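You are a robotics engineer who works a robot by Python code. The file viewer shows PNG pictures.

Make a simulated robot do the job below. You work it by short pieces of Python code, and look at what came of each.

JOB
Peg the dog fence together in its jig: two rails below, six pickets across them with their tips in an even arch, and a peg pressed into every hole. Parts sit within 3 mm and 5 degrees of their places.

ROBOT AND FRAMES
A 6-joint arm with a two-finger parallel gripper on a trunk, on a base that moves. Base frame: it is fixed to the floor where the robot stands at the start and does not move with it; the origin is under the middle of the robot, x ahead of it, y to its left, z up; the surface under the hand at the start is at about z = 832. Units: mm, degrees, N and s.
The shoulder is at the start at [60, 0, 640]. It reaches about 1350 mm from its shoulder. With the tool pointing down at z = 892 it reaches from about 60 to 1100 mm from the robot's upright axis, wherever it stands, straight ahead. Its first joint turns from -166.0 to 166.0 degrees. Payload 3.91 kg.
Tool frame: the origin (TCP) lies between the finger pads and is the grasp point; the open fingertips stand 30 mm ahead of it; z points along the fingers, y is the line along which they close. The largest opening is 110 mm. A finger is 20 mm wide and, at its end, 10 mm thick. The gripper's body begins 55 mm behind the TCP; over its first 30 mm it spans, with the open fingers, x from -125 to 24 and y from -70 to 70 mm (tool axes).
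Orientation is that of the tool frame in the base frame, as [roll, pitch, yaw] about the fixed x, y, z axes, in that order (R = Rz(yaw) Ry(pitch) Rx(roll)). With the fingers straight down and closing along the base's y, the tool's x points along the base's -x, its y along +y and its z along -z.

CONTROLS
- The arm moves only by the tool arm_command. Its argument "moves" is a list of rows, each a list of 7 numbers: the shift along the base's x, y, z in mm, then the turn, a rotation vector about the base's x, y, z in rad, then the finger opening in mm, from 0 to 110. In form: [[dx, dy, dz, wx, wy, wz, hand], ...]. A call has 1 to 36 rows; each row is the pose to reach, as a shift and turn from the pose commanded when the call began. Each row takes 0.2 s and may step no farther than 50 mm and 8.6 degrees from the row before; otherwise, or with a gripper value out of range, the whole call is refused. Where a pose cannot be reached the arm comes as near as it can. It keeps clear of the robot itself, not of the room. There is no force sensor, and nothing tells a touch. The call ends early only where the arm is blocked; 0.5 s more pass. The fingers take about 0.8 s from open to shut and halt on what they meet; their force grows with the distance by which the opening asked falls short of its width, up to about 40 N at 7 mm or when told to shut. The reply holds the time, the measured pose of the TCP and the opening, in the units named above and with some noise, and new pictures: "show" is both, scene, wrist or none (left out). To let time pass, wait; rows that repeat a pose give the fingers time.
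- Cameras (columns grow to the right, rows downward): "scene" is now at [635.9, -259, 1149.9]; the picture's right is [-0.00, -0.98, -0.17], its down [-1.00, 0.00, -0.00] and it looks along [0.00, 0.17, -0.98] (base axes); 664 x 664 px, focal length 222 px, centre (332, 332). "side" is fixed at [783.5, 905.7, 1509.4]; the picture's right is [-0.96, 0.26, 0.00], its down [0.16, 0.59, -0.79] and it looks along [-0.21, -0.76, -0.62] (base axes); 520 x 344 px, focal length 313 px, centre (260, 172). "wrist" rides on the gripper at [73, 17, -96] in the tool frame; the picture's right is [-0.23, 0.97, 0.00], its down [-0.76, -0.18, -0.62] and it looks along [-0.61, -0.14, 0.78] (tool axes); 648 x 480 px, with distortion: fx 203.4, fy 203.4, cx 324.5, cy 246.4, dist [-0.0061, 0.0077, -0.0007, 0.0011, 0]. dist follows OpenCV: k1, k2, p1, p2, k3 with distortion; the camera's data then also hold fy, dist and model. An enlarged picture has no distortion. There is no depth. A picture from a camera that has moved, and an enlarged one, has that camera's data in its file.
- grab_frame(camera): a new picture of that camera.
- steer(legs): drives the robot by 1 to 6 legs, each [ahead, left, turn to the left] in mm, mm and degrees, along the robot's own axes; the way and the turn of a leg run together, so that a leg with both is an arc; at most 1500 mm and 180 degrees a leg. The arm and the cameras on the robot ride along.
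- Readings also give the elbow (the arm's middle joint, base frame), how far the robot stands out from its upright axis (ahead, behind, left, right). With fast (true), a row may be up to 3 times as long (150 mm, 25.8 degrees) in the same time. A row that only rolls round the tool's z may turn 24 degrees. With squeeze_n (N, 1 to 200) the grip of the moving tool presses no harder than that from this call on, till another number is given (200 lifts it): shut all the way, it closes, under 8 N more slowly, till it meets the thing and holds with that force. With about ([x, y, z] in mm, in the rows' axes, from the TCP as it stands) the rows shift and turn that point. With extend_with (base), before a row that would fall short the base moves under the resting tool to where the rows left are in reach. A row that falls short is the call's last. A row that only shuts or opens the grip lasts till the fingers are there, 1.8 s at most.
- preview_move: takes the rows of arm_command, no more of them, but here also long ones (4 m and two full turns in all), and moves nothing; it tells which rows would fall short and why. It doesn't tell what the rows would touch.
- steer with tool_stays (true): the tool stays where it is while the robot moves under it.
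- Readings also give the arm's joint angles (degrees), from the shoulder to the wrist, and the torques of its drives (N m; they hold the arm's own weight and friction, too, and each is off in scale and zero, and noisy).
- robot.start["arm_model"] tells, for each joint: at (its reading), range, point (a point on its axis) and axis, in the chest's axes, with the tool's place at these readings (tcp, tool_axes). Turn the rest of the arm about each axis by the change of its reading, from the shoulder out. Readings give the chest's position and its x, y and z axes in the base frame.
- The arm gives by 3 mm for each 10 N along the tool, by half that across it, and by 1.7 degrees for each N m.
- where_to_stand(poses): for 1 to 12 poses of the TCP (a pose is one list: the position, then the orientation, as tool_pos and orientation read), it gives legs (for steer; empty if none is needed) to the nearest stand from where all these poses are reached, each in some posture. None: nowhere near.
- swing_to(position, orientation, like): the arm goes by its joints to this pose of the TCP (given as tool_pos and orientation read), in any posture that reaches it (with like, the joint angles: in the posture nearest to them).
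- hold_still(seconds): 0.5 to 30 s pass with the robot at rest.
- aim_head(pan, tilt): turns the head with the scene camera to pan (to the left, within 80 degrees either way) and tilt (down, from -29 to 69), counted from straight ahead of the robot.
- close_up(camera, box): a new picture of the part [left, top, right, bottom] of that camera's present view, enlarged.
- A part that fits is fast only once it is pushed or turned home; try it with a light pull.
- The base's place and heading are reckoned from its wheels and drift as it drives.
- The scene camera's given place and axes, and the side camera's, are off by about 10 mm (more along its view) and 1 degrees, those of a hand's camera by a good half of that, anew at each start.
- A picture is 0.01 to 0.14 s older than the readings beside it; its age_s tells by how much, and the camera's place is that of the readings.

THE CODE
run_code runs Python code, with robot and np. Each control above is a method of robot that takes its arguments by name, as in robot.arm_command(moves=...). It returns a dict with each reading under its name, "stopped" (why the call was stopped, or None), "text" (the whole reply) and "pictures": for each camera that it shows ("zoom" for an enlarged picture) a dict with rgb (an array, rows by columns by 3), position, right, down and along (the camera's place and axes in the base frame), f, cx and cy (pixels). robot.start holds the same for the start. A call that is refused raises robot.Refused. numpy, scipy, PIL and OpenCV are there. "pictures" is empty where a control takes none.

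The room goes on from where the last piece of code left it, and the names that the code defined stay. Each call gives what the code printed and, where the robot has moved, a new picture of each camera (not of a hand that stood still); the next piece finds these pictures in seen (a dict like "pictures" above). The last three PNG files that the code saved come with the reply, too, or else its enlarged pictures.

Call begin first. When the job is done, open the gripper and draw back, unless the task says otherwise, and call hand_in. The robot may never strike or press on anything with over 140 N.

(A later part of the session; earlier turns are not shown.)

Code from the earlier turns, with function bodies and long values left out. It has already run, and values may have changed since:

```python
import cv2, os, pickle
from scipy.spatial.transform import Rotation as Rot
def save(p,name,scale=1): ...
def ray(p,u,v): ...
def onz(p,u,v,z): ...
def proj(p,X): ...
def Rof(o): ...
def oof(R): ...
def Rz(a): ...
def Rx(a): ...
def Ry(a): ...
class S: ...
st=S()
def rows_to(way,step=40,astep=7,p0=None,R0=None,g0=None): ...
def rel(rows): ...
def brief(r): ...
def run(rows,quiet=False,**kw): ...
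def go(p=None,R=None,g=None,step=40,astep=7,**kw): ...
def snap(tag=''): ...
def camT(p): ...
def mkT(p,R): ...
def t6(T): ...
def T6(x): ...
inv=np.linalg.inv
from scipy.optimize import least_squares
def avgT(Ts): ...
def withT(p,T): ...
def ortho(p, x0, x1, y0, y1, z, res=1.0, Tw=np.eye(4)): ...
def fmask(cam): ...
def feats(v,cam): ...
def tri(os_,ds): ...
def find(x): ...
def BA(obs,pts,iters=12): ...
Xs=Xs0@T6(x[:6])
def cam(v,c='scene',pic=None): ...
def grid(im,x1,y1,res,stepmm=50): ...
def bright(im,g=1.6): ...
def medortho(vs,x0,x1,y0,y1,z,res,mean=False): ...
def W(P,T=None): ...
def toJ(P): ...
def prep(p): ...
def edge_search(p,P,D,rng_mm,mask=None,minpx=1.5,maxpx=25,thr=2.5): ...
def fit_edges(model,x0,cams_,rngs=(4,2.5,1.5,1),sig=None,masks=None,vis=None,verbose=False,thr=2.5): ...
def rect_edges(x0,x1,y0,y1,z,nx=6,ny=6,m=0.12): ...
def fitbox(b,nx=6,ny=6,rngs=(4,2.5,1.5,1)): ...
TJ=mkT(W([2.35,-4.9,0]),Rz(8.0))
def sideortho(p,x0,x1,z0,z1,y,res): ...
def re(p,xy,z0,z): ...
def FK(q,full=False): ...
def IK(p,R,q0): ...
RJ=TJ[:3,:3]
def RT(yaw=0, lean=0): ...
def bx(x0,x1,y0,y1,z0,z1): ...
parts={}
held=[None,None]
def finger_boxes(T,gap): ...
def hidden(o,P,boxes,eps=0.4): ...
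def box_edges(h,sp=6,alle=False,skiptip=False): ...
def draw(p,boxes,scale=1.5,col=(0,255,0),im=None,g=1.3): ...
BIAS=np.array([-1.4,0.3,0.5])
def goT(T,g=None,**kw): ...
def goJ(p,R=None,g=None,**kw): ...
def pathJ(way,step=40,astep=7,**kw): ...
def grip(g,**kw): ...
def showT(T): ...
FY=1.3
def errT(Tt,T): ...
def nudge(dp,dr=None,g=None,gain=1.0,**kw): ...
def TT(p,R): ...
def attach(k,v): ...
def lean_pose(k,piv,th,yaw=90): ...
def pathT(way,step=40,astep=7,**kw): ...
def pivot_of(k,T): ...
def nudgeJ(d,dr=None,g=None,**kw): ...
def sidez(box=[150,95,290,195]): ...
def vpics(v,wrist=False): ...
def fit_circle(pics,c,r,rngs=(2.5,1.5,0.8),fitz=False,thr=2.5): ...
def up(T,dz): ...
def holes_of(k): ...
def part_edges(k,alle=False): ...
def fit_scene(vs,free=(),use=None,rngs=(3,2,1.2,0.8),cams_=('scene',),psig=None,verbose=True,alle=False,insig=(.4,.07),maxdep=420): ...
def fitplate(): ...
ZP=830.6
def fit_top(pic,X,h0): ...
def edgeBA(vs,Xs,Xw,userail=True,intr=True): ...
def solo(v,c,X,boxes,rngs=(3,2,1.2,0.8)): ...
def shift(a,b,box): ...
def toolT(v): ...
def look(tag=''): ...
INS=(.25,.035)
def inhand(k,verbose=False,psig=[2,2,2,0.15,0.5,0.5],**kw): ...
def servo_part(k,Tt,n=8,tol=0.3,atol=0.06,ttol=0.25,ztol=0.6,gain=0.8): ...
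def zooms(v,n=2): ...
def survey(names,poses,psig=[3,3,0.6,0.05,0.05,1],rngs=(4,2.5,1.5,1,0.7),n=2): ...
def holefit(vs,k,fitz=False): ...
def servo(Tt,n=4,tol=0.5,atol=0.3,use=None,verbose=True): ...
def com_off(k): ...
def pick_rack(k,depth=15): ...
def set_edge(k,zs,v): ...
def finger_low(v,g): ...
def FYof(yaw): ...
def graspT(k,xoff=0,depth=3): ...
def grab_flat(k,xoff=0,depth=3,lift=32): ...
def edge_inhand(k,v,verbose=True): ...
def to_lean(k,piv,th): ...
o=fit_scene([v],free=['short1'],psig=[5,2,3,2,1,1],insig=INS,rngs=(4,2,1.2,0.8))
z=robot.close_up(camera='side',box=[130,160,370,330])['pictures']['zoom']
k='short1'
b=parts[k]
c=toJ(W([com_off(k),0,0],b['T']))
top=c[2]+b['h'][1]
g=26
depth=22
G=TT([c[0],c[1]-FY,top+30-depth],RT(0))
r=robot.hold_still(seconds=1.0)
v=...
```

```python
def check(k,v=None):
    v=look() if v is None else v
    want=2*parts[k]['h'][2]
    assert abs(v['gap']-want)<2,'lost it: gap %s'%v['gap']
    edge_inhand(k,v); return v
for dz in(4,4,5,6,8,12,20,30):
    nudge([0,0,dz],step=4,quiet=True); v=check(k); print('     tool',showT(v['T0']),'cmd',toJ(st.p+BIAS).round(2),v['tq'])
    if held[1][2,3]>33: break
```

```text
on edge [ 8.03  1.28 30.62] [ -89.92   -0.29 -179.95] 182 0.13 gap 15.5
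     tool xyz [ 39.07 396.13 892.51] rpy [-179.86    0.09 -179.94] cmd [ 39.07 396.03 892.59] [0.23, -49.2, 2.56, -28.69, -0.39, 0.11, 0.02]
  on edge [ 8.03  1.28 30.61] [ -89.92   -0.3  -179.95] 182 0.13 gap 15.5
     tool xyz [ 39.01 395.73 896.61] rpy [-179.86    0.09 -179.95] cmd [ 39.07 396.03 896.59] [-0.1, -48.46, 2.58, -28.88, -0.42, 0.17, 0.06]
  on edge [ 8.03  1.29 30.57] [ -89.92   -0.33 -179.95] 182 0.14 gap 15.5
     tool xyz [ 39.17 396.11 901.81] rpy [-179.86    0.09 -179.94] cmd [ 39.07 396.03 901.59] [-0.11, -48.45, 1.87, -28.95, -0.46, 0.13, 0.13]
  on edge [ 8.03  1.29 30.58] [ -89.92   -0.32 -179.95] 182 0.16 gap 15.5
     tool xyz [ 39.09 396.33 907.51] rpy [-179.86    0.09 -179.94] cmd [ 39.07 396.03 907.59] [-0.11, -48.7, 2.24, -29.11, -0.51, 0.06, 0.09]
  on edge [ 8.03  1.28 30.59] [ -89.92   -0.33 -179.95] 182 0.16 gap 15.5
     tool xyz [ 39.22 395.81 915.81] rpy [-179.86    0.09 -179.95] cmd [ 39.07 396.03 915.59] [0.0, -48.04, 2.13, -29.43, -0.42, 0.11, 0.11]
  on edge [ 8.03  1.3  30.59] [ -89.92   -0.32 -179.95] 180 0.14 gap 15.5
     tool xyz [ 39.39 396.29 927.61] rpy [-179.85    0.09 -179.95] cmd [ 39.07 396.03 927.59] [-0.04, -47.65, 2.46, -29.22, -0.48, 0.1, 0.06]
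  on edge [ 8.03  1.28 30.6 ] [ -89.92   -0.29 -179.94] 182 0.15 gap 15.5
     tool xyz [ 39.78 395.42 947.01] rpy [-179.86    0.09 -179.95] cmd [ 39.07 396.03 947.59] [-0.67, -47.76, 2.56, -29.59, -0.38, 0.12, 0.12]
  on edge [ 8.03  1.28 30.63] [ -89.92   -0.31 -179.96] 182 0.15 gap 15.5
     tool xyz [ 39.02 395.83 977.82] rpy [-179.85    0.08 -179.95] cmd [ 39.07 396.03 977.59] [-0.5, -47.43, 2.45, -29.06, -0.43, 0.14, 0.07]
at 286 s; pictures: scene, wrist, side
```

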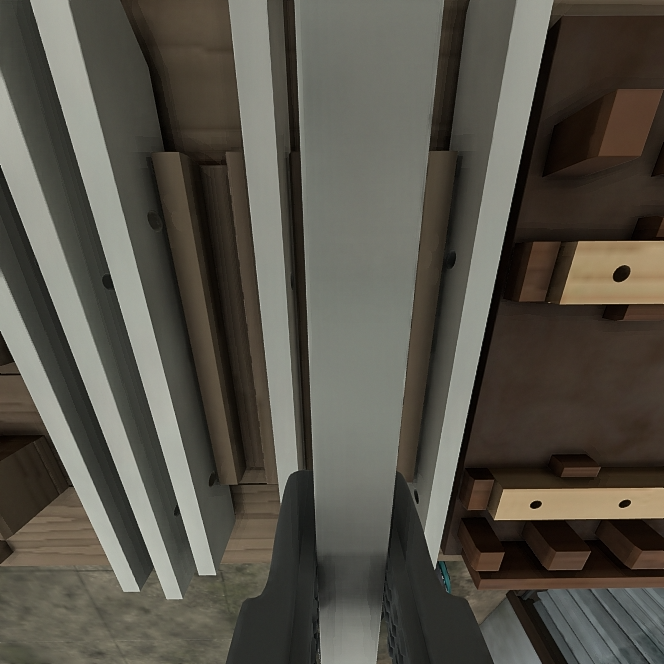

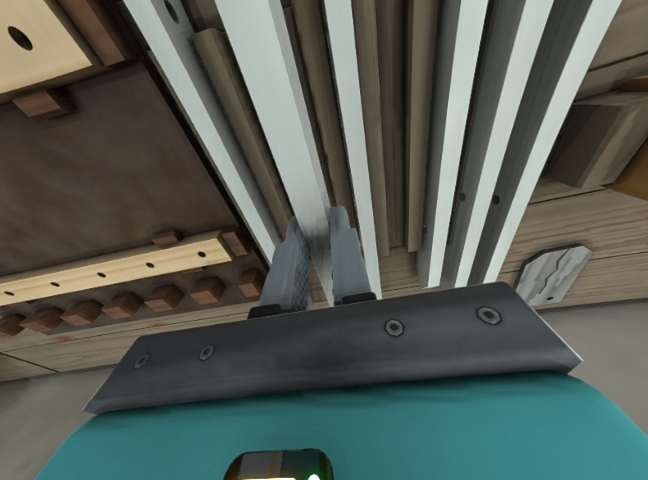

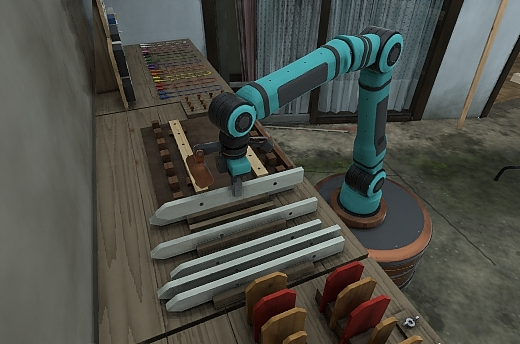

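```python
def smooth(p,R=None,vmax=12,wmax=2.0,g=None,quiet=True,**kw):
    p=np.array(p,float); R=st.R if R is None else R; rv=Rot.from_matrix(R@st.R.T).as_rotvec()
    n=int(np.ceil(max(np.linalg.norm(p-st.p)/vmax,np.degrees(np.linalg.norm(rv))/wmax)*1.5)); n=max(n,2)
    parts_=int(np.ceil(n/36)); p0,R0=st.p.copy(),st.R.copy(); m=int(np.ceil(n/parts_))
    for j in range(parts_):
        t=np.arange(1,m+1)/m; s=(j+3*t**2-2*t**3)/parts_
        r=run([(p0+(p-p0)*a,Rot.from_rotvec(rv*a).as_matrix()@R0,st.g if g is None else g) for a in s],quiet=quiet or j<parts_-1,**kw)
        if held[0] and r['finger_gap']<8: raise RuntimeError('lost the part')
    return r
def smoothT(T,**kw): return smooth(T[:3,3]-BIAS,T[:3,:3],**kw)
def smoothJ(p,R=None,**kw): return smooth(W(p)-BIAS,R,**kw)
def to_lean(k,piv,th,zc=975):
    smoothJ([20,60,zc],RT(0),vmax=15); check(k)
    smoothJ([20,0,zc],RT(90),wmax=2.5); check(k)
    smoothT(lean_pose(k,[piv[0],piv[1],max(piv[2]+45,900)],th/2),wmax=1.5); check(k)
    smoothT(lean_pose(k,[piv[0],piv[1],piv[2]+25],th),wmax=1.5,vmax=6,quiet=False)
    v=check(k); print(pivot_of(k,v['T0']).round(1))
    z=robot.close_up(camera='side',box=[140,70,330,210])['pictures']['zoom']; save(z,'a.png',1.5)
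    return v
v=to_lean('short1',[50,0,ZP],45)
```

```text
on edge [ 8.03  1.28 30.63] [ -89.92   -0.29 -179.97] 181 0.15 gap 15.5
  on edge [ 8.03 -0.53 30.64] [ -89.92   -0.31 -179.98] 180 0.16 gap 15.5
  on edge [ 8.03 -0.24 29.47] [-89.92  -0.65 179.98] 152 0.22 gap 15.5
t=315.9 pos [720.2, -94.3, 898.3] ori [-135.2, 0.8, -81.6] gap 15.5 J [12.8, -3.3, 0.0, 118.3, 35.8, 26.7, -137.6] T [0.17, -30.17, 2.38, -28.91, 0.03, -0.56, 0.13] stop None
  on edge [ 8.04  0.47 30.73] [-89.92  -1.68 179.87] 177 0.22 gap 15.5
[[  46.4 -193.9  856.4]
 [  49.4   -0.3  854.4]
 [  52.4  193.3  852.4]]
at 316 s; pictures: scene, wrist, side, a.png
```

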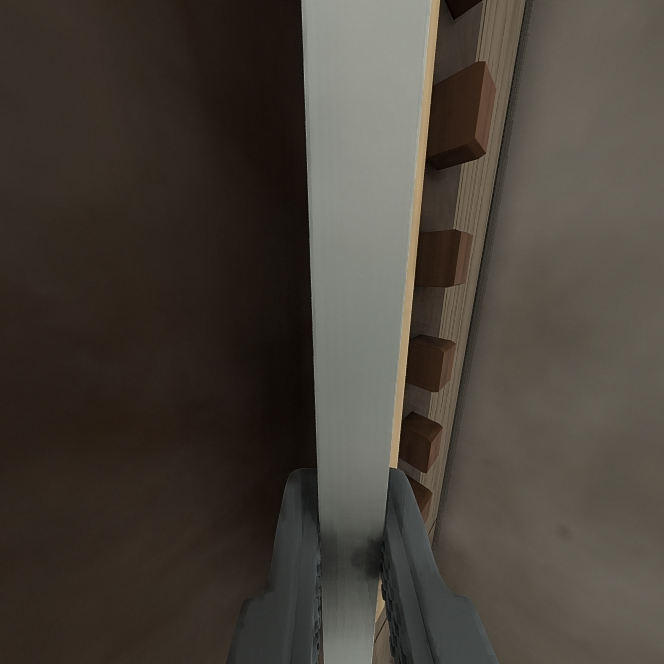

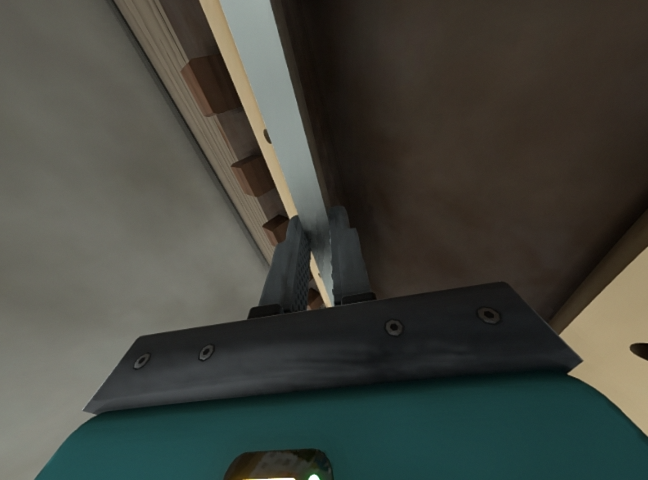

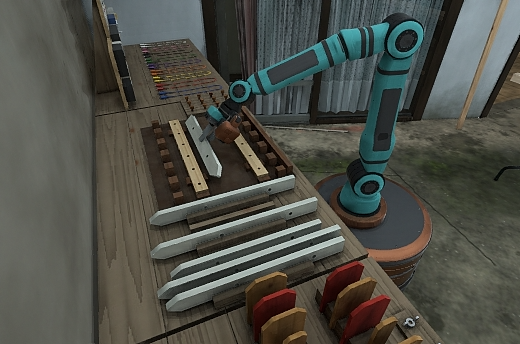

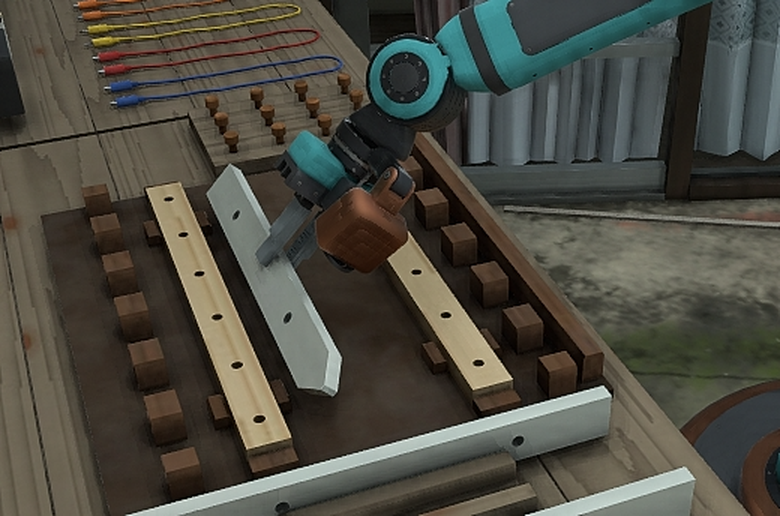

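```python
def edge_inhand(k,v,verbose=True):
    h=parts[k]['h']; im=cv2.GaussianBlur(v['scene']['rgb'].astype(np.float32),(0,0),0.8); p=withT(v['scene'],Xs)
    Ls=[];Rs=[]
    for r in range(6,440,6):
        row=im[r]; ref=np.median(row[348:364],0); d=np.linalg.norm(row-ref,axis=1)/ref.mean()
        ch=np.abs(row[:,2]/(row[:,0]+1)-ref[2]/(ref[0]+1)); bad=(d>0.42)|(ch>0.12)
        l=356
        while l>200 and not bad[l]: l-=1
        q=356
        while q<520 and not bad[q]: q+=1
        Ls.append((l+0.7,r+0.5));Rs.append((q+0.3,r+0.5))
    h0=held[1]; dL=np.array([ray(p,*u)[1] for u in Ls]); dR=np.array([ray(p,*u)[1] for u in Rs]); o=p['position']
    def f(x):
        T=h0@T6(np.r_[0,x[0],x[1],0,x[2],x[3]]); out=[]
        for s,dd in((-1,dL),(1,dR)):
            n=np.cross(W([0,h[1],s*h[2]],T)-o,T[:3,0]); out.append(dd@n/np.linalg.norm(n)*p['f'])
        return np.concatenate(out)
    so=least_squares(f,[0,0,0,0]); so=least_squares(f,so.x,loss='cauchy',f_scale=0.7); x=so.x
    held[1]=h0@T6(np.r_[0,x[0],x[1],0,x[2],x[3]])
    if verbose: print('  on edge',held[1][:3,3].round(2),oof(held[1][:3,:3]).round(2),'res %.2f'%np.median(np.abs(so.fun)),'gap',v['gap'])
edge_inhand(k,v); print(pivot_of(k,v['T0']).round(1))
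v=check(k)
```

```text
on edge [ 8.2   0.92 36.07] [ -89.92   -0.13 -179.96] res 0.21 gap 15.5
[[  53.1 -193.3  848.2]
 [  52.8    0.2  850.3]
 [  52.5  193.8  852.4]]
  on edge [ 8.2   0.92 35.91] [ -89.92   -0.23 -179.96] res 0.21 gap 15.5
at 317 s; pictures: scene, wrist, side
```

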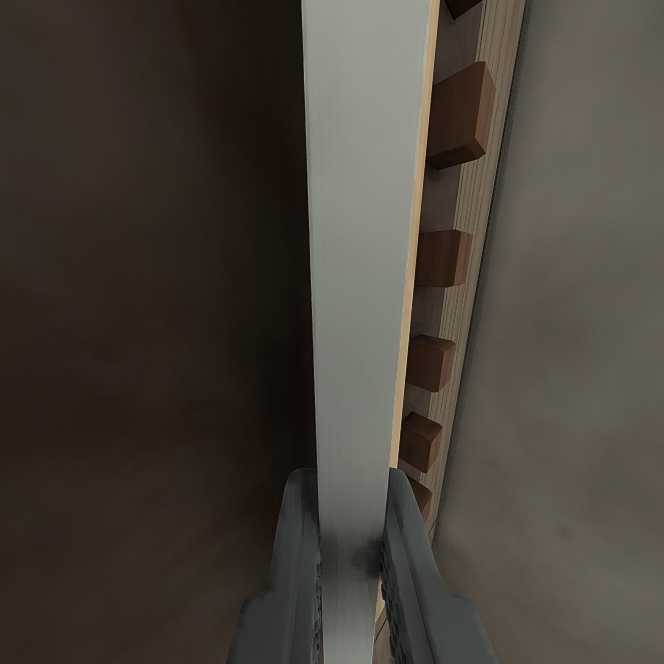

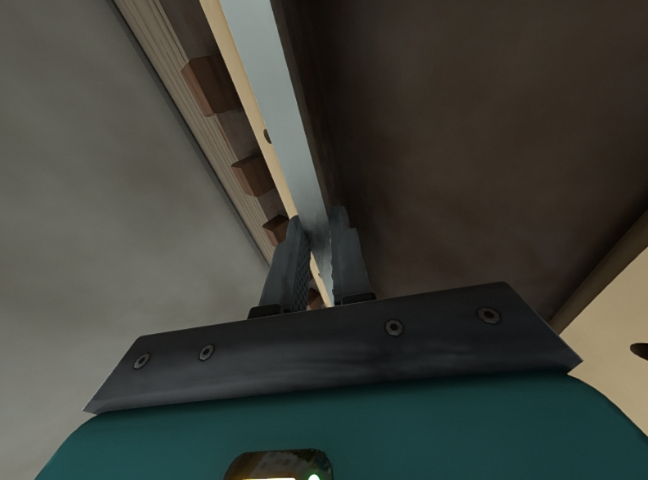

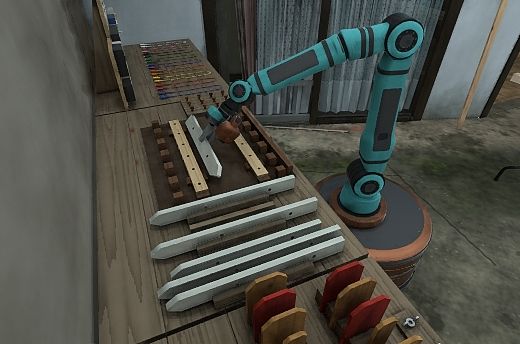

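```python
def set_edge(k,zs):
    v=check(k); pv=pivot_of(k,v['T0'])
    tilt=np.degrees((pv[2,2]-pv[0,2])/(pv[2,1]-pv[0,1]))
    smooth(st.p+[0,0,zs+5-pv[1,2]],RJ@Rx(-tilt if abs(tilt)>0.25 else 0)@RJ.T@st.R,vmax=4)
    v=check(k); pv=pivot_of(k,v['T0']); print(pv.round(1).tolist())
    smooth(st.p+[0,0,zs+0.4-pv[1,2]],vmax=1.5)
    v=check(k); pv=pivot_of(k,v['T0']); print(pv.round(1).tolist())
    return v,pv
def lay_release(k,v,pv,zs,floor,g=26):
    hy=held[1][1,3]; T=v['T0']
    inner=toJ(W([0,hy+g/2,30],T)); outer=toJ(W([0,hy+g/2+10,30],T))
    dz=max(floor+2.5-outer[2],zs-0.5-inner[2]); dx=(pv[1,0]-45)-inner[0]
    print('  slide',round(dx,1),round(dz,1),'finger corner over floor',round(outer[2]-floor,1))
    assert outer[2]-floor>1.5
    grip(g,quiet=True); held[0]=None
    if zs-floor<5:
        nudgeJ([dx*0.4,0,dz],step=1.2,quiet=True); nudgeJ([dx*0.6-1,0,0],step=1.2,quiet=True)
    else:
        nudgeJ([dx+1,0,dz],step=1.2,quiet=True); nudgeJ([-2,0,0],step=1,quiet=True)
    nudgeJ([-7,0,0],step=2)
    parts[k]['T']=TJ@mkT([pv[1,0]-22.5,pv[1,1],zs+8],Rz(np.degrees(np.arctan2(pv[2,1]-pv[0,1],pv[2,0]-pv[0,0]))))
    z=robot.close_up(camera='side',box=[140,70,330,210])['pictures']['zoom']; save(z,'a.png',1.5)
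def upright(k,zs):
    nudgeJ([-12,0,12],step=4,quiet=True); nudgeJ([0,0,45],step=15,quiet=True)
    c=toJ(parts[k]['T'][:3,3])
    pathJ([([c[0]-10,c[1],zs+140],RT(90,-22),None),([c[0],c[1],1020],RT(90),58)],step=20,astep=4,quiet=True)
v,pv=set_edge(k,ZP)
lay_release(k,v,pv,ZP,ZP)
upright(k,ZP)
v=zooms(look()); o=fit_scene([v],free=[k],psig=[8,8,0.5,0.05,0.05,2],rngs=(5,3,2,1.2,0.8),insig=INS); parts[k]['T']=o[k]
holefit([v],k,False)
save(draw(cam(v),list(parts.values()),1.5),'b.png')
```

```text
on edge [ 8.2   0.91 36.07] [ -89.92   -0.12 -179.97] res 0.21 gap 15.5
  on edge [ 8.2   0.88 36.32] [ -89.92    0.05 -179.97] res 0.21 gap 15.5
[[54.4, -193.8, 835.9], [53.7, -0.2, 835.2], [53.0, 193.4, 834.6]]
  on edge [ 8.2   0.83 35.61] [ -89.92   -0.37 -179.99] res 0.21 gap 15.5
[[52.6, -194.2, 833.6], [52.8, -0.6, 831.9], [53.1, 193.0, 830.3]]
  slide -21.5 -8.0 finger corner over floor 10.5
t=328.4 pos [690.0, -99.1, 869.4] ori [-134.9, -0.1, -81.7] gap 25.5 J [13.8, -5.0, 0.0, 123.1, 40.5, 24.1, -144.0] T [0.22, -26.15, 2.61, -26.97, 0.07, -0.23, 0.12] stop None
  short1 xyz [ 32.59   0.41 838.63] rpy [ 0.   -0.   89.02] d [ 0.99 -2.25  0.03  0.   -0.   -0.92] sd [0.14 0.12 0.23 0.05 0.05 0.06]
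  n 2336 med 0.43 tool xyz [  29.08   -0.72 1020.36] rpy [-179.87    0.14  -89.91] corr [-0.09  0.54  0.19 -0.01 -0.01  0.  ]
   hole short1 [  30.81 -103.17  846.63] [  36.84 -101.03    3.44  846.63] 61 1.16
   hole short1 [ 34.41 106.79 846.64] [ 34.47 106.81   5.72 846.64] 76 0.45
at 334 s; pictures: scene, wrist, side, a.png, b.png
```

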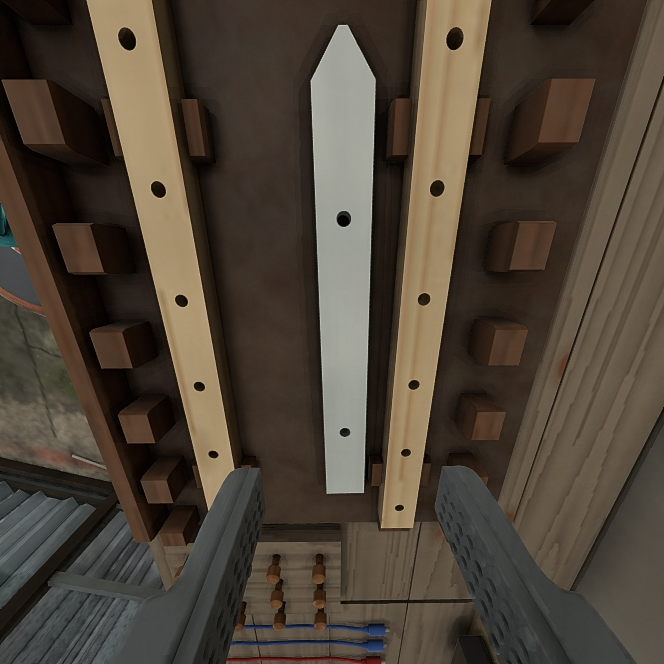

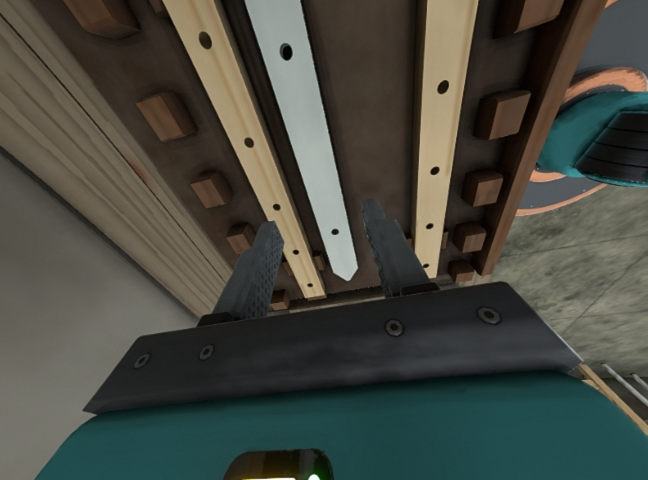

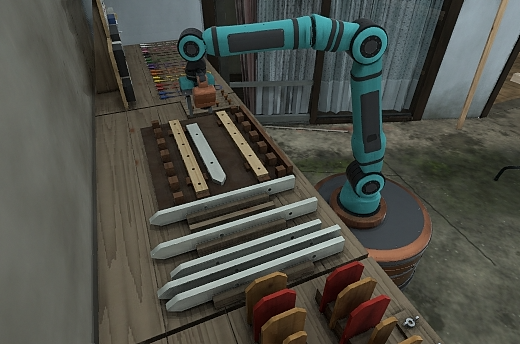

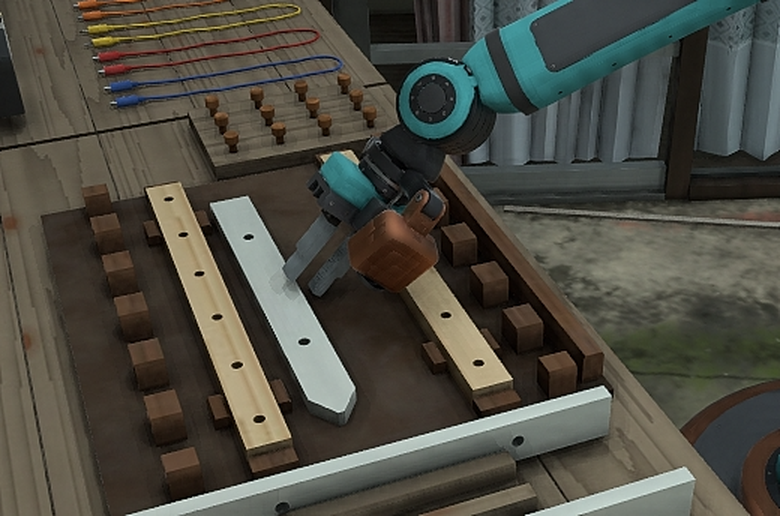

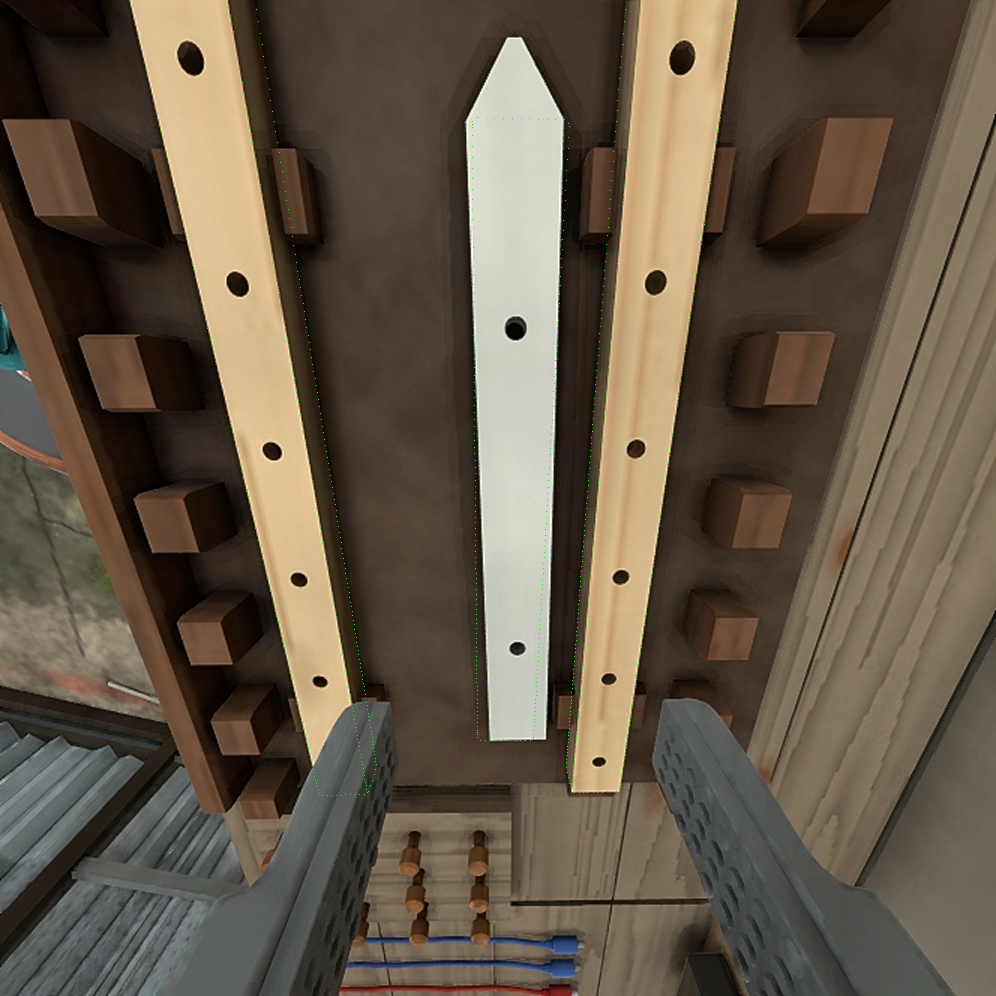

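```python
def coarse(k,v,rx=12,ry=12,ra=2.5):
    b=parts[k]; h=b['h']; A=inv(TJ)@b['T']; z=A[2,3]+h[2]; p=cam(v); res=0.5
    x0,x1,y0,y1=-300,330,-300,330
    im=ortho(p,x0,x1,y0,y1,z,res,TJ).astype(np.float32)[...,2]; im=cv2.GaussianBlur(np.sqrt(im),(0,0),1.0)
    ts=np.arange(-h[0]+3,h[0]-3,4.); ws=np.arange(-h[1]+3,h[1]-3,1.5); a=np.linspace(0,2*np.pi,24,endpoint=False); xs,r=holes_of(k)
    E=[[t,s*h[1],0,s] for s in(-1,1) for t in ts]+[[-h[0],w,-1,0] for w in ws]+[[x+r*np.cos(t),r*np.sin(t),-np.cos(t),-np.sin(t)] for x in xs for t in a]
    E=np.array(E,float); Pin=E[:,:2]-1.2*E[:,2:]; Pout=E[:,:2]+1.2*E[:,2:]
    yaw0=np.degrees(np.arctan2(A[1,0],A[0,0])); best=(-1e9,)
    DX,DY=[g.ravel() for g in np.meshgrid(np.arange(-rx,rx+.1,1.),np.arange(-ry,ry+.1,1.))]
    for da in np.arange(-ra,ra+.01,0.25):
        R=Rz(yaw0+da)[:2,:2]; sc=0
        for Pp,sg in((Pin,1),(Pout,-1)):
            Q=Pp@R.T+A[:2,3]; X=Q[None,:,0]+DX[:,None]; Y=Q[None,:,1]+DY[:,None]
            sc=sc+sg*cv2.remap(im,((y1-Y)/res).astype(np.float32),((x1-X)/res).astype(np.float32),cv2.INTER_LINEAR)
        s=np.clip(sc,-2,2.5).sum(1); i=s.argmax()
        if s[i]>best[0]: best=(s[i],DX[i],DY[i],da)
    b['T']=TJ@mkT(A[:3,3]+[best[1],best[2],0],Rz(yaw0+best[3])); print('  coarse',np.round(best,1),showT(b['T']))
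def locate(k,v=None,**kw):
    v=zooms(look()) if v is None else v
    coarse(k,v,**kw); o=fit_scene([v],free=[k],psig=[3,3,0.4,0.05,0.05,1],rngs=(1.8,1.2,0.8),insig=INS); parts[k]['T']=o[k]; return v
locate(k,v); holefit([v],k,False)
def measure_picket(k,vs):
    b=parts[k]; h=b['h']; pics=[p for v in vs for p in vpics(v)]
    def model(x):
        P=[[t,s*x[0],h[2]] for s in(-1,1) for t in np.arange(-h[0]+5,h[0]-10,5)]; D=[[1,0,0]]*len(P)
        for w in np.arange(-18,18.1,2): P.append([x[1],w,h[2]]);D.append([0,1,0])
        for w in np.arange(-2,2.1,1): P.append([x[2],w,h[2]]);D.append([0,1,0])
        for s in(-1,1):
            a=np.array([x[3],s*x[0],h[2]]);c=np.array([x[2],s*x[4],h[2]])
            for t in np.linspace(.1,.9,10): P.append(a+(c-a)*t);D.append((c-a)/np.linalg.norm(c-a))
        return W(np.array(P,float),b['T']),np.array(D,float)@b['T'][:3,:3].T
    x,n,m=fit_edges(model,[22.5,-h[0],h[0]+32,h[0],3],pics,rngs=(4,2.5,1.5,1)); print('  halfwidth %.2f foot %.2f tip %.2f shoulder %.2f tiphalf %.2f'%tuple(x),'length %.1f'%(x[2]-x[1]),n,m); return x
measure_picket(k,[v])
save(draw(cam(v),list(parts.values()),1.5),'b.png')
```

```text
coarse [665.    4.   -1.    1.8] xyz [ 36.59  -0.59 838.63] rpy [ 0.    0.   90.77]
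  short1 xyz [ 36.16   0.46 838.85] rpy [-0.   -0.02 90.93] d [ 1.05  0.42  0.22 -0.   -0.02  0.17] sd [0.14 0.05 0.17 0.05 0.05 0.02]
  n 2502 med 0.41 tool xyz [  29.09   -0.72 1020.36] rpy [-179.87    0.14  -89.91] corr [-0.1   0.54  0.19 -0.01 -0.01  0.  ]
   hole short1 [  37.85 -103.13  846.81] [  37.84 -103.11    5.78  846.81] 76 0.44
   hole short1 [ 34.42 106.84 846.89] [ 34.45 106.76   5.71 846.89] 76 0.44
  halfwidth 22.59 foot -193.23 tip 226.34 shoulder 192.75 tiphalf -0.83 length 419.6 380 0.2708349725774208
at 334 s; pictures: b.png
```

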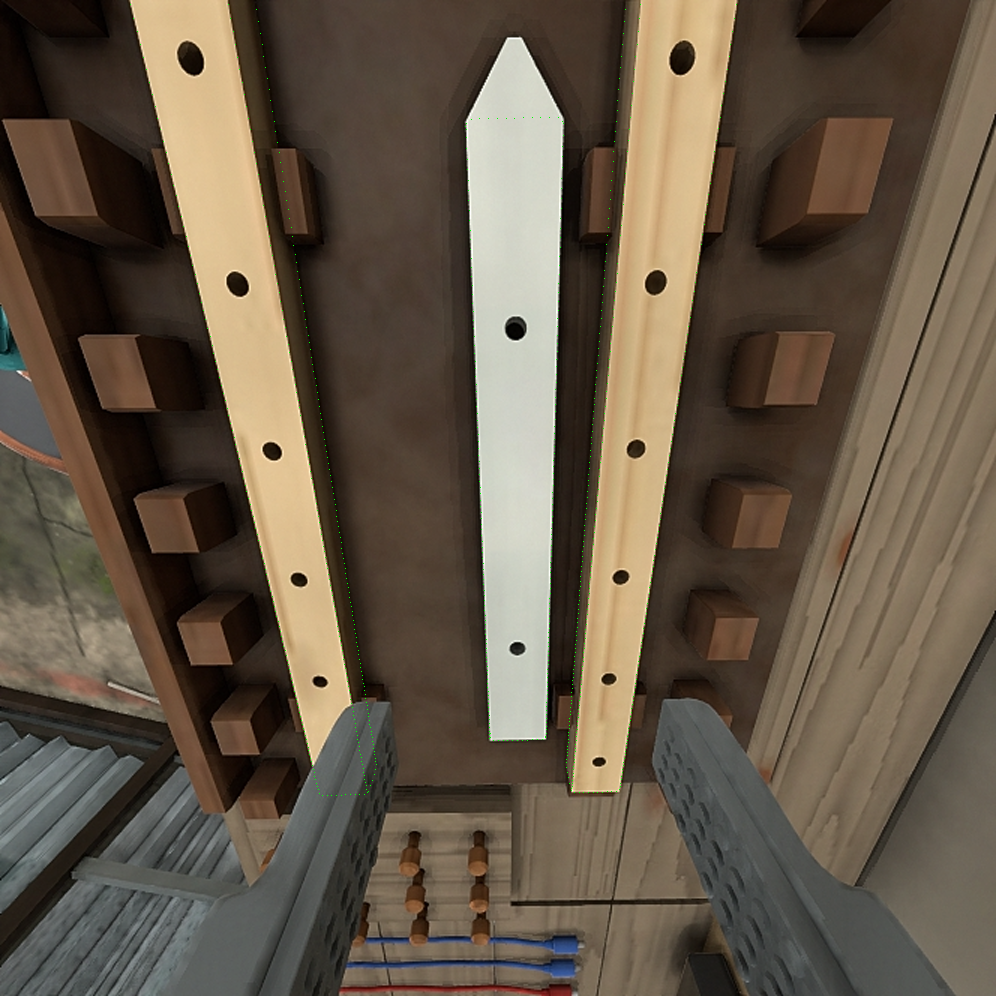

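```python
ZR=852.68; ZS=ZR+16
def check_flat(k,verbose=True):
    v=look(); assert abs(v['gap']-45)<2,'lost it'
    o=fit_scene([v],free=[k],psig=[2,2,4,0.15,1,0.5],insig=INS,verbose=False,rngs=(3,2,1.2,0.8,0.5)); held[1]=inv(v['T'])@o[k]; parts[k]['T']=o[k]
    if verbose: print('  in hand',held[1][:3,3].round(2),oof(held[1][:3,:3]).round(2),v['gap'])
    return v
def grab_flat(k,xoff=0,depth=2):
    G=graspT(k,xoff,depth); g=2*parts[k]['h'][1]+13
    pathT([(up(G,40),g)],step=25,astep=5,quiet=True)
    servo(up(G,40),n=2,tol=0.8)
    nudge([0,0,-38.5],step=8,quiet=True)
    servo(G,n=3,tol=0.6)
    r=grip(0,quiet=True); robot.hold_still(seconds=0.5); assert abs(r['finger_gap']-2*parts[k]['h'][1])<2
    v=look(); o=fit_scene([v],free=[k],psig=[1,2,0.5,0.1,0.1,0.5],insig=INS); parts[k]['T']=o[k]; attach(k,v)
def slotT(k,i,bias=(0,0)):
    return TJ@mkT([-105.52-90+parts[k]['h'][0]+bias[0],(-210,-126,-42,42,126,210)[i]+0.28+bias[1],ZR+8],np.eye(3))
def carry(k,Tt,zc):
    smooth(st.p+[0,0,6],vmax=3); check_flat(k)
    smooth(st.p+[0,0,zc-parts[k]['T'][2,3]],vmax=6); check_flat(k)
    A=inv(TJ)@Tt
    smoothT(TJ@mkT([A[0,3],0,zc],np.eye(3))@inv(held[1]),wmax=2.5); check_flat(k)
    smoothT(up(Tt,zc-Tt[2,3])@inv(held[1]),vmax=14); check_flat(k)
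def seat(k,Tt):
    smoothT(up(Tt,14)@inv(held[1]),vmax=4)
    servo_part(k,up(Tt,14),n=3,tol=0.6,atol=0.15,ztol=1)
    smooth(st.p+[0,0,-12],vmax=3)
    v=servo_part(k,up(Tt,2),n=8,tol=0.22,atol=0.05)
    return v
grab_flat(k,12)
Tgt=slotT(k,0,(0,-0.3))
carry(k,Tgt,890)
v=seat(k,Tgt)
```

```text
err [ 0.72  0.28 -0.55] [-0.15 -0.12 -0.1 ]
   err [-0.12 -0.25 -0.27] [-0.15 -0.12 -0.1 ]
   err [-0.19 -0.16 -1.73] [-0.15 -0.11 -0.1 ]
   err [ 0.35 -0.01 -0.18] [-0.15 -0.11 -0.1 ]
  short1 xyz [ 36.45  -0.12 838.37] rpy [-0.    0.01 90.95] d [-0.58 -0.28 -0.48 -0.    0.03  0.01] sd [0.27 0.22 0.18 0.1  0.08 0.07]
  n 87 med 0.15 tool xyz [ 35.7   12.01 862.39] rpy [179.77   0.09 -88.99] corr [-0.04  0.26  0.31 -0.01  0.   -0.  ]
  in hand [12.17 -0.64 24.01] [ 179.76   -0.12 -179.94] 44.2
  in hand [12.19 -0.62 24.06] [ 179.76   -0.11 -179.93] 44.2
  in hand [13.31  1.21 23.96] [ 179.76   -0.19 -179.93] 44.2
  in hand [13.32  1.22 24.03] [ 179.75   -0.15 -179.93] 44.2
   err [ 0.25 -0.26 -0.45] [-0.11 -0.14 -0.  ] | hand [13.32  1.21 24.02] [ 179.75   -0.15 -179.93]
   err [ 0.05 -0.5  -0.03] [-0.12 -0.17  0.  ] | hand [13.32  1.19 24.01] [ 179.75   -0.17 -179.95]
   err [ 0.06  0.42 -0.09] [-0.13 -0.11  0.06] | hand [13.32  1.19 24.  ] [ 179.75   -0.17 -179.95]
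   err [ 0.06  0.42 -0.09] [-0.12 -0.11  0.06] | hand [13.32  1.19 24.  ] [ 179.74   -0.17 -179.95]
   err [ 0.06 -0.49 -0.01] [-0.08 -0.11 -0.01] | hand [13.31  1.2  24.01] [ 179.74   -0.17 -179.95]
   err [ 0.07 -0.51 -0.05] [-0.08 -0.1  -0.01] | hand [13.31  1.19 24.01] [ 179.74   -0.17 -179.95]
   err [ 0.06  0.33 -0.07] [-0.13 -0.11  0.1 ] | hand [13.33  1.19 24.  ] [ 179.74   -0.17 -179.95]
   err [ 0.06  0.37 -0.09] [-0.12 -0.1   0.09] | hand [13.33  1.19 24.  ] [ 179.73   -0.17 -179.95]
   err [ 0.05  0.37 -0.08] [-0.11 -0.1   0.08] | hand [13.32  1.19 24.  ] [ 179.73   -0.17 -179.95]
   err [ 0.05 -0.42 -0.03] [-0.05 -0.11 -0.04] | hand [13.31  1.19 24.01] [ 179.73   -0.17 -179.95]
at 377 s; pictures: scene, wrist, side
```

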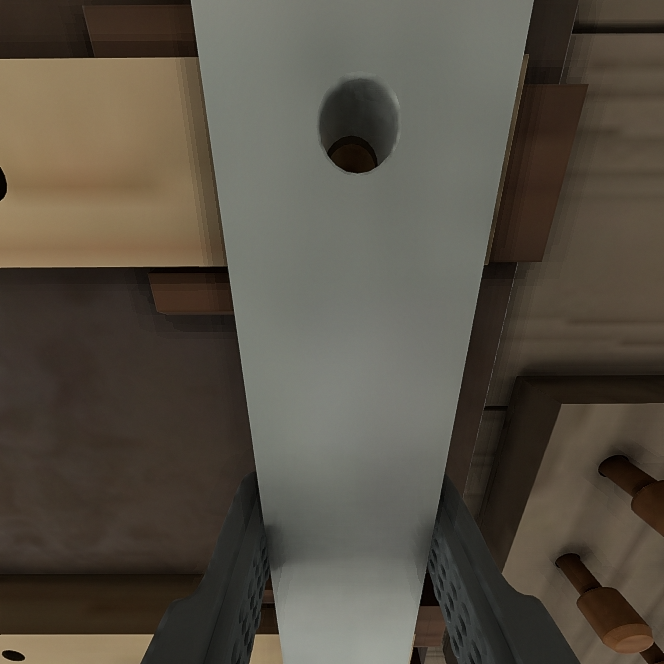

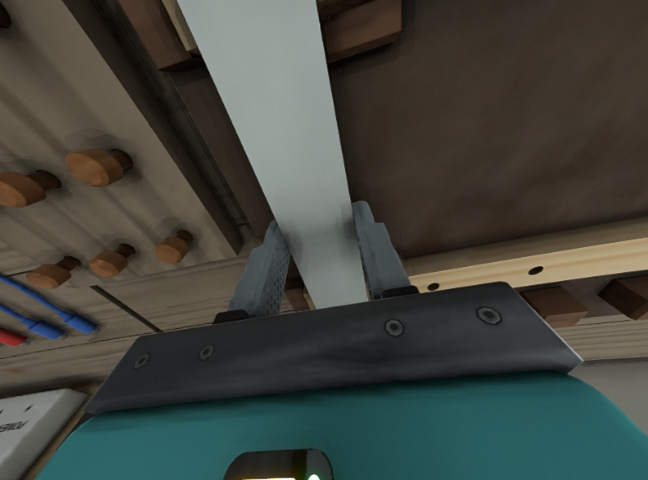

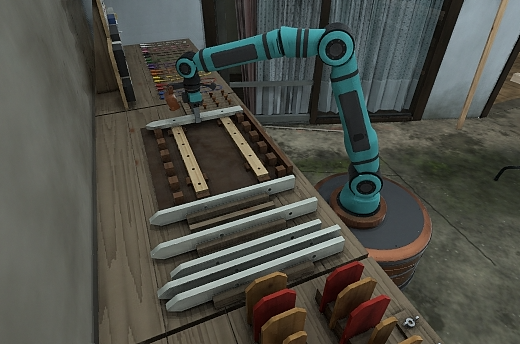

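```python
def put(k,Tt):
    dz=Tt[2,3]-parts[k]['T'][2,3]-0.1
    smooth(st.p+[0,0,dz],vmax=0.8); inhand(k); print('  down',showT(parts[k]['T']))
    grip(57,quiet=True); held[0]=None
    A=inv(TJ)@parts[k]['T']; parts[k]['T']=TJ@mkT([A[0,3],A[1,3],ZR+8],Rz(np.degrees(np.arctan2(A[1,0],A[0,0]))))
    nudge([0,0,20],step=5,quiet=True); nudge([0,0,30],step=15,quiet=True)
def hole_xy(k): return toJ(W([[x,0,parts[k]['h'][2]] for x in holes_of(k)[0]],parts[k]['T']))
def report(ks):
    for k in ks:
        H=hole_xy(k); s=''
        for hh,rl in zip(H,('rail2','rail1')):
            Rr=hole_xy(rl); j=np.abs(Rr[:,1]-hh[1]).argmin(); s+='  %s off %s'%(rl,(hh-Rr[j])[:2].round(2))
        print(k,showT(parts[k]['T']),s)
put(k,Tgt)
vs=survey([k,'rail1','rail2'],[([-60,-170,1000],RT(0))],psig=[2,2,0.3,0.05,0.05,0.5],rngs=(2,1.2,0.8))
report([k])
```

```text
down xyz [  -1.37 -209.48  860.66] rpy [ 0.08  0.08 -0.01]
  short1 xyz [  -1.47 -209.66  860.53] rpy [ 0.   -0.01  0.05] d [-0.1  -0.18 -0.15  0.   -0.01  0.05] sd [0.12 0.08 0.12 0.05 0.04 0.03]
  rail1 xyz [104.43   0.25 841.68] rpy [-0.01  0.   90.01] d [-0.01  0.05  0.03  0.01  0.01  0.  ] sd [0.11 0.11 0.15 0.05 0.04 0.04]
  rail2 xyz [-105.6     0.25  841.73] rpy [ 0.02  0.01 90.  ] d [-0.05  0.08 -0.04  0.01  0.01  0.  ] sd [0.12 0.11 0.11 0.05 0.04 0.04]
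  n 1701 med 0.41 tool xyz [ -60.37 -169.32 1000.07] rpy [179.96  -0.11 179.9 ] corr [ 0.07 -0.15  0.03  0.02 -0.01 -0.  ]
short1 xyz [  -1.47 -209.66  860.53] rpy [ 0.   -0.01  0.05]   rail2 off [ 0.53 -0.  ]  rail1 off [0.47 0.18]
at 383 s; pictures: scene, wrist, side, 700_zoom.png, 701_zoom.png, 702_zoom.png
```

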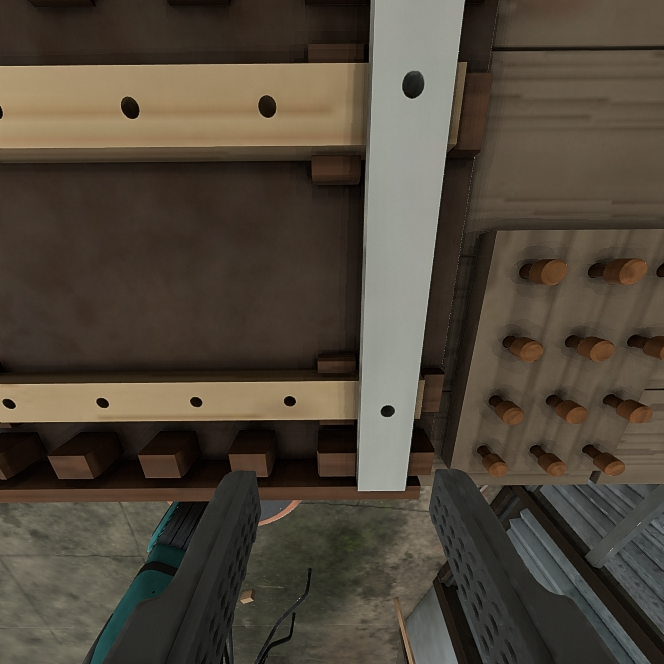

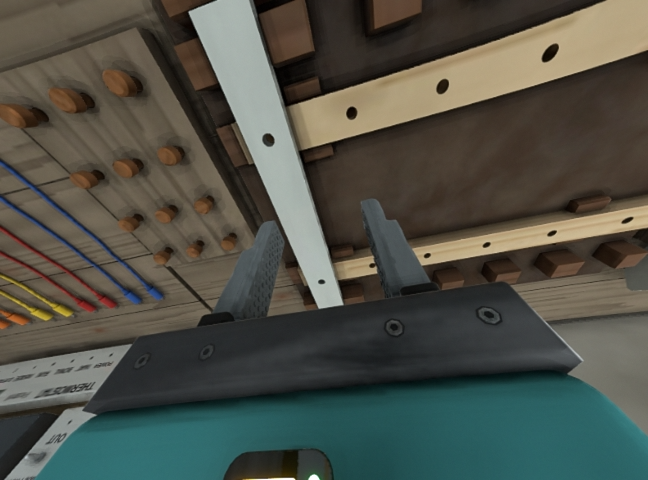

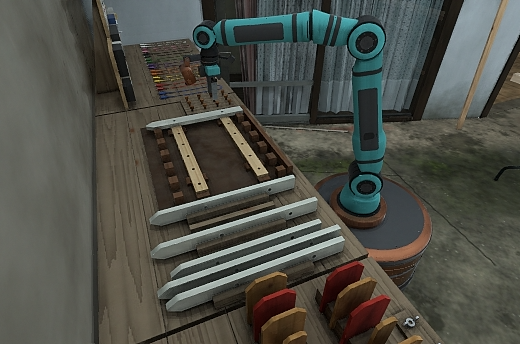

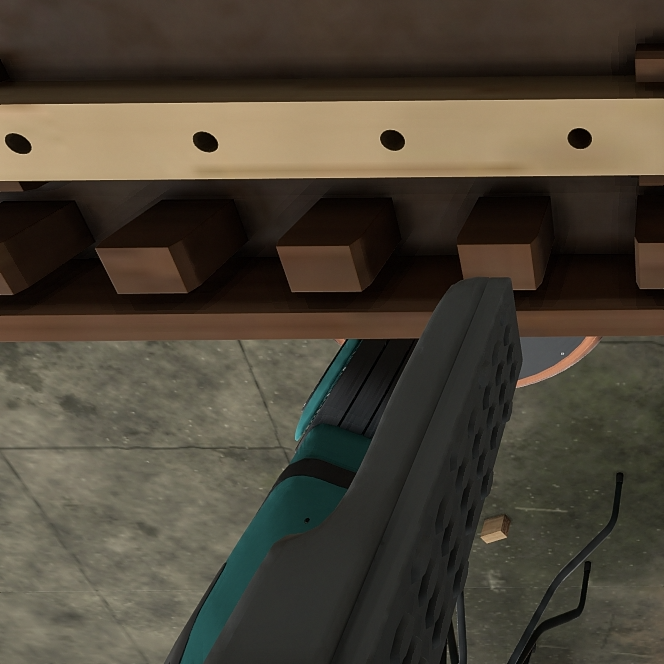

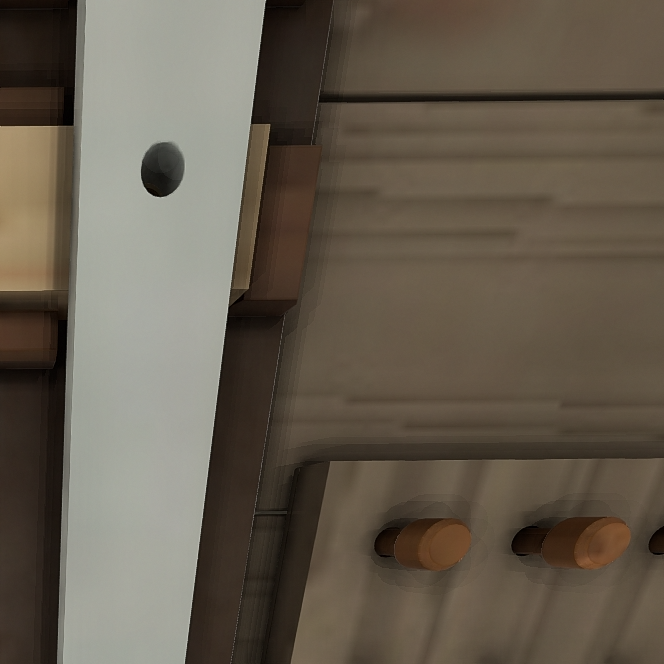

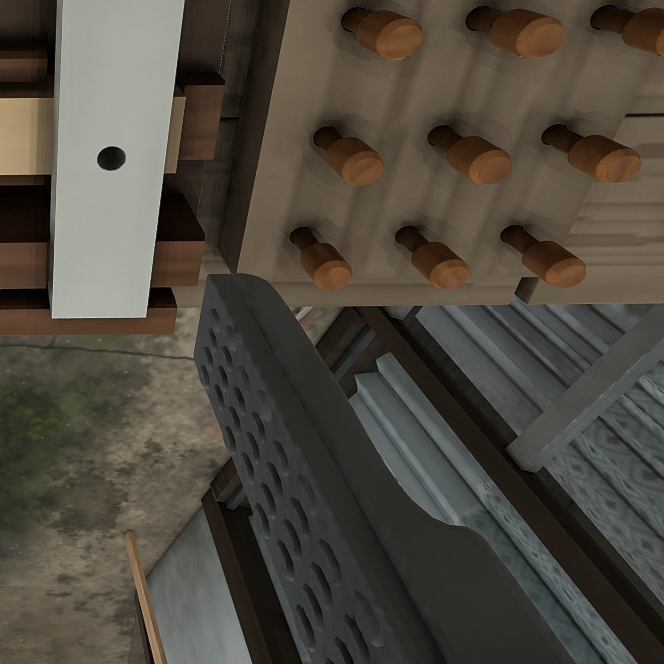

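```python
def pick_rack(k,depth=25):
    b=parts[k]; c=toJ(W([9,0,0],b['T'])); top=c[2]+b['h'][1]; g=26
    G=TT([c[0],c[1]-FY,top+30-depth],RT(0))
    pathT([(up(G,110),g),(up(G,34),g)],step=30,astep=6,quiet=True)
    servo(up(G,34),n=3,tol=0.7)
    nudge([0,0,-33],step=7,quiet=True)
    v=servo(G,n=2,tol=0.7)
    r=grip(0); robot.hold_still(seconds=1.0); assert abs(r['finger_gap']-16)<2
    v=look(); fit_scene([v],use=[j for j in parts if j!=k],insig=INS,verbose=False); attach(k,v); print(held[1][:3,3].round(2)); edge_inhand(k,v); z0=held[1][2,3]
    for dz in(3,5,10,12,25,42):
        smooth(st.p+[0,0,dz],vmax=3 if dz<20 else 6); check(k)
        assert held[1][2,3]-z0<9,'slid'
k='short2'
pick_rack(k)
v=to_lean(k,[44,20,ZP],45)
```

```text
err [ 0.11 -0.11 -0.86] [-0.03 -0.19  0.11]
   err [ 0.03  0.14 -0.27] [-0.03 -0.19  0.1 ]
   err [-0.28  0.5  -0.42] [-0.01 -0.2   0.11]
   err [-0.29 -0.24 -0.82] [-0.01 -0.2   0.11]
   err [-0.33  0.08 -0.22] [-0.01 -0.2   0.11]
t=395.6 pos [669.4, 412.2, 876.5] ori [179.9, -0.2, -172.1] gap 15.7 J [-34.0, 14.7, 0.0, 92.3, 0.0, 72.9, 26.1] T [0.17, -51.88, 2.38, -28.16, -0.16, 0.68, 0.01] stop None
[ 8.41  1.82 27.46]
  on edge [ 8.41  1.33 27.46] [-89.97   0.16 179.89] res 0.20 gap 15.7
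  on edge [ 8.41  1.23 27.37] [-89.97   0.1  179.91] res 0.19 gap 15.7
  on edge [ 8.4   1.23 33.77] [-89.97   0.26 179.98] res 0.19 gap 15.6
  on edge [ 8.4   1.28 33.77] [-89.97   0.27 179.97] res 0.19 gap 15.6
  on edge [ 8.4   1.28 33.75] [-89.97   0.28 179.97] res 0.18 gap 15.6
  on edge [ 8.4   1.16 33.65] [ -89.97    0.21 -179.96] res 0.20 gap 15.6
  on edge [ 8.4   1.42 33.59] [-89.97   0.16 179.99] res 0.19 gap 15.6
  on edge [ 8.4   1.32 33.43] [ -89.97   -0.01 -179.96] res 0.25 gap 15.6
  on edge [ 8.4  -0.45 33.66] [ -89.97    0.18 -179.95] res 0.19 gap 15.6
  on edge [ 8.4   0.19 33.62] [ -89.97    0.14 -180.  ] res 0.19 gap 15.6
t=442.3 pos [708.8, -74.8, 901.2] ori [-134.9, 0.3, -82.2] gap 15.6 J [10.8, -4.9, 0.0, 119.6, 32.5, 25.4, -133.2] T [0.25, -28.08, 2.81, -29.0, -0.02, -0.7, 0.18] stop None
  on edge [ 8.4   0.91 33.67] [ -89.97    0.2  -179.96] res 0.21 gap 15.6
[[  43.2 -173.5  854. ]
 [  43.2   20.1  855.2]
 [  43.3  213.7  856.4]]
at 443 s; pictures: scene, wrist, side, a.png
```

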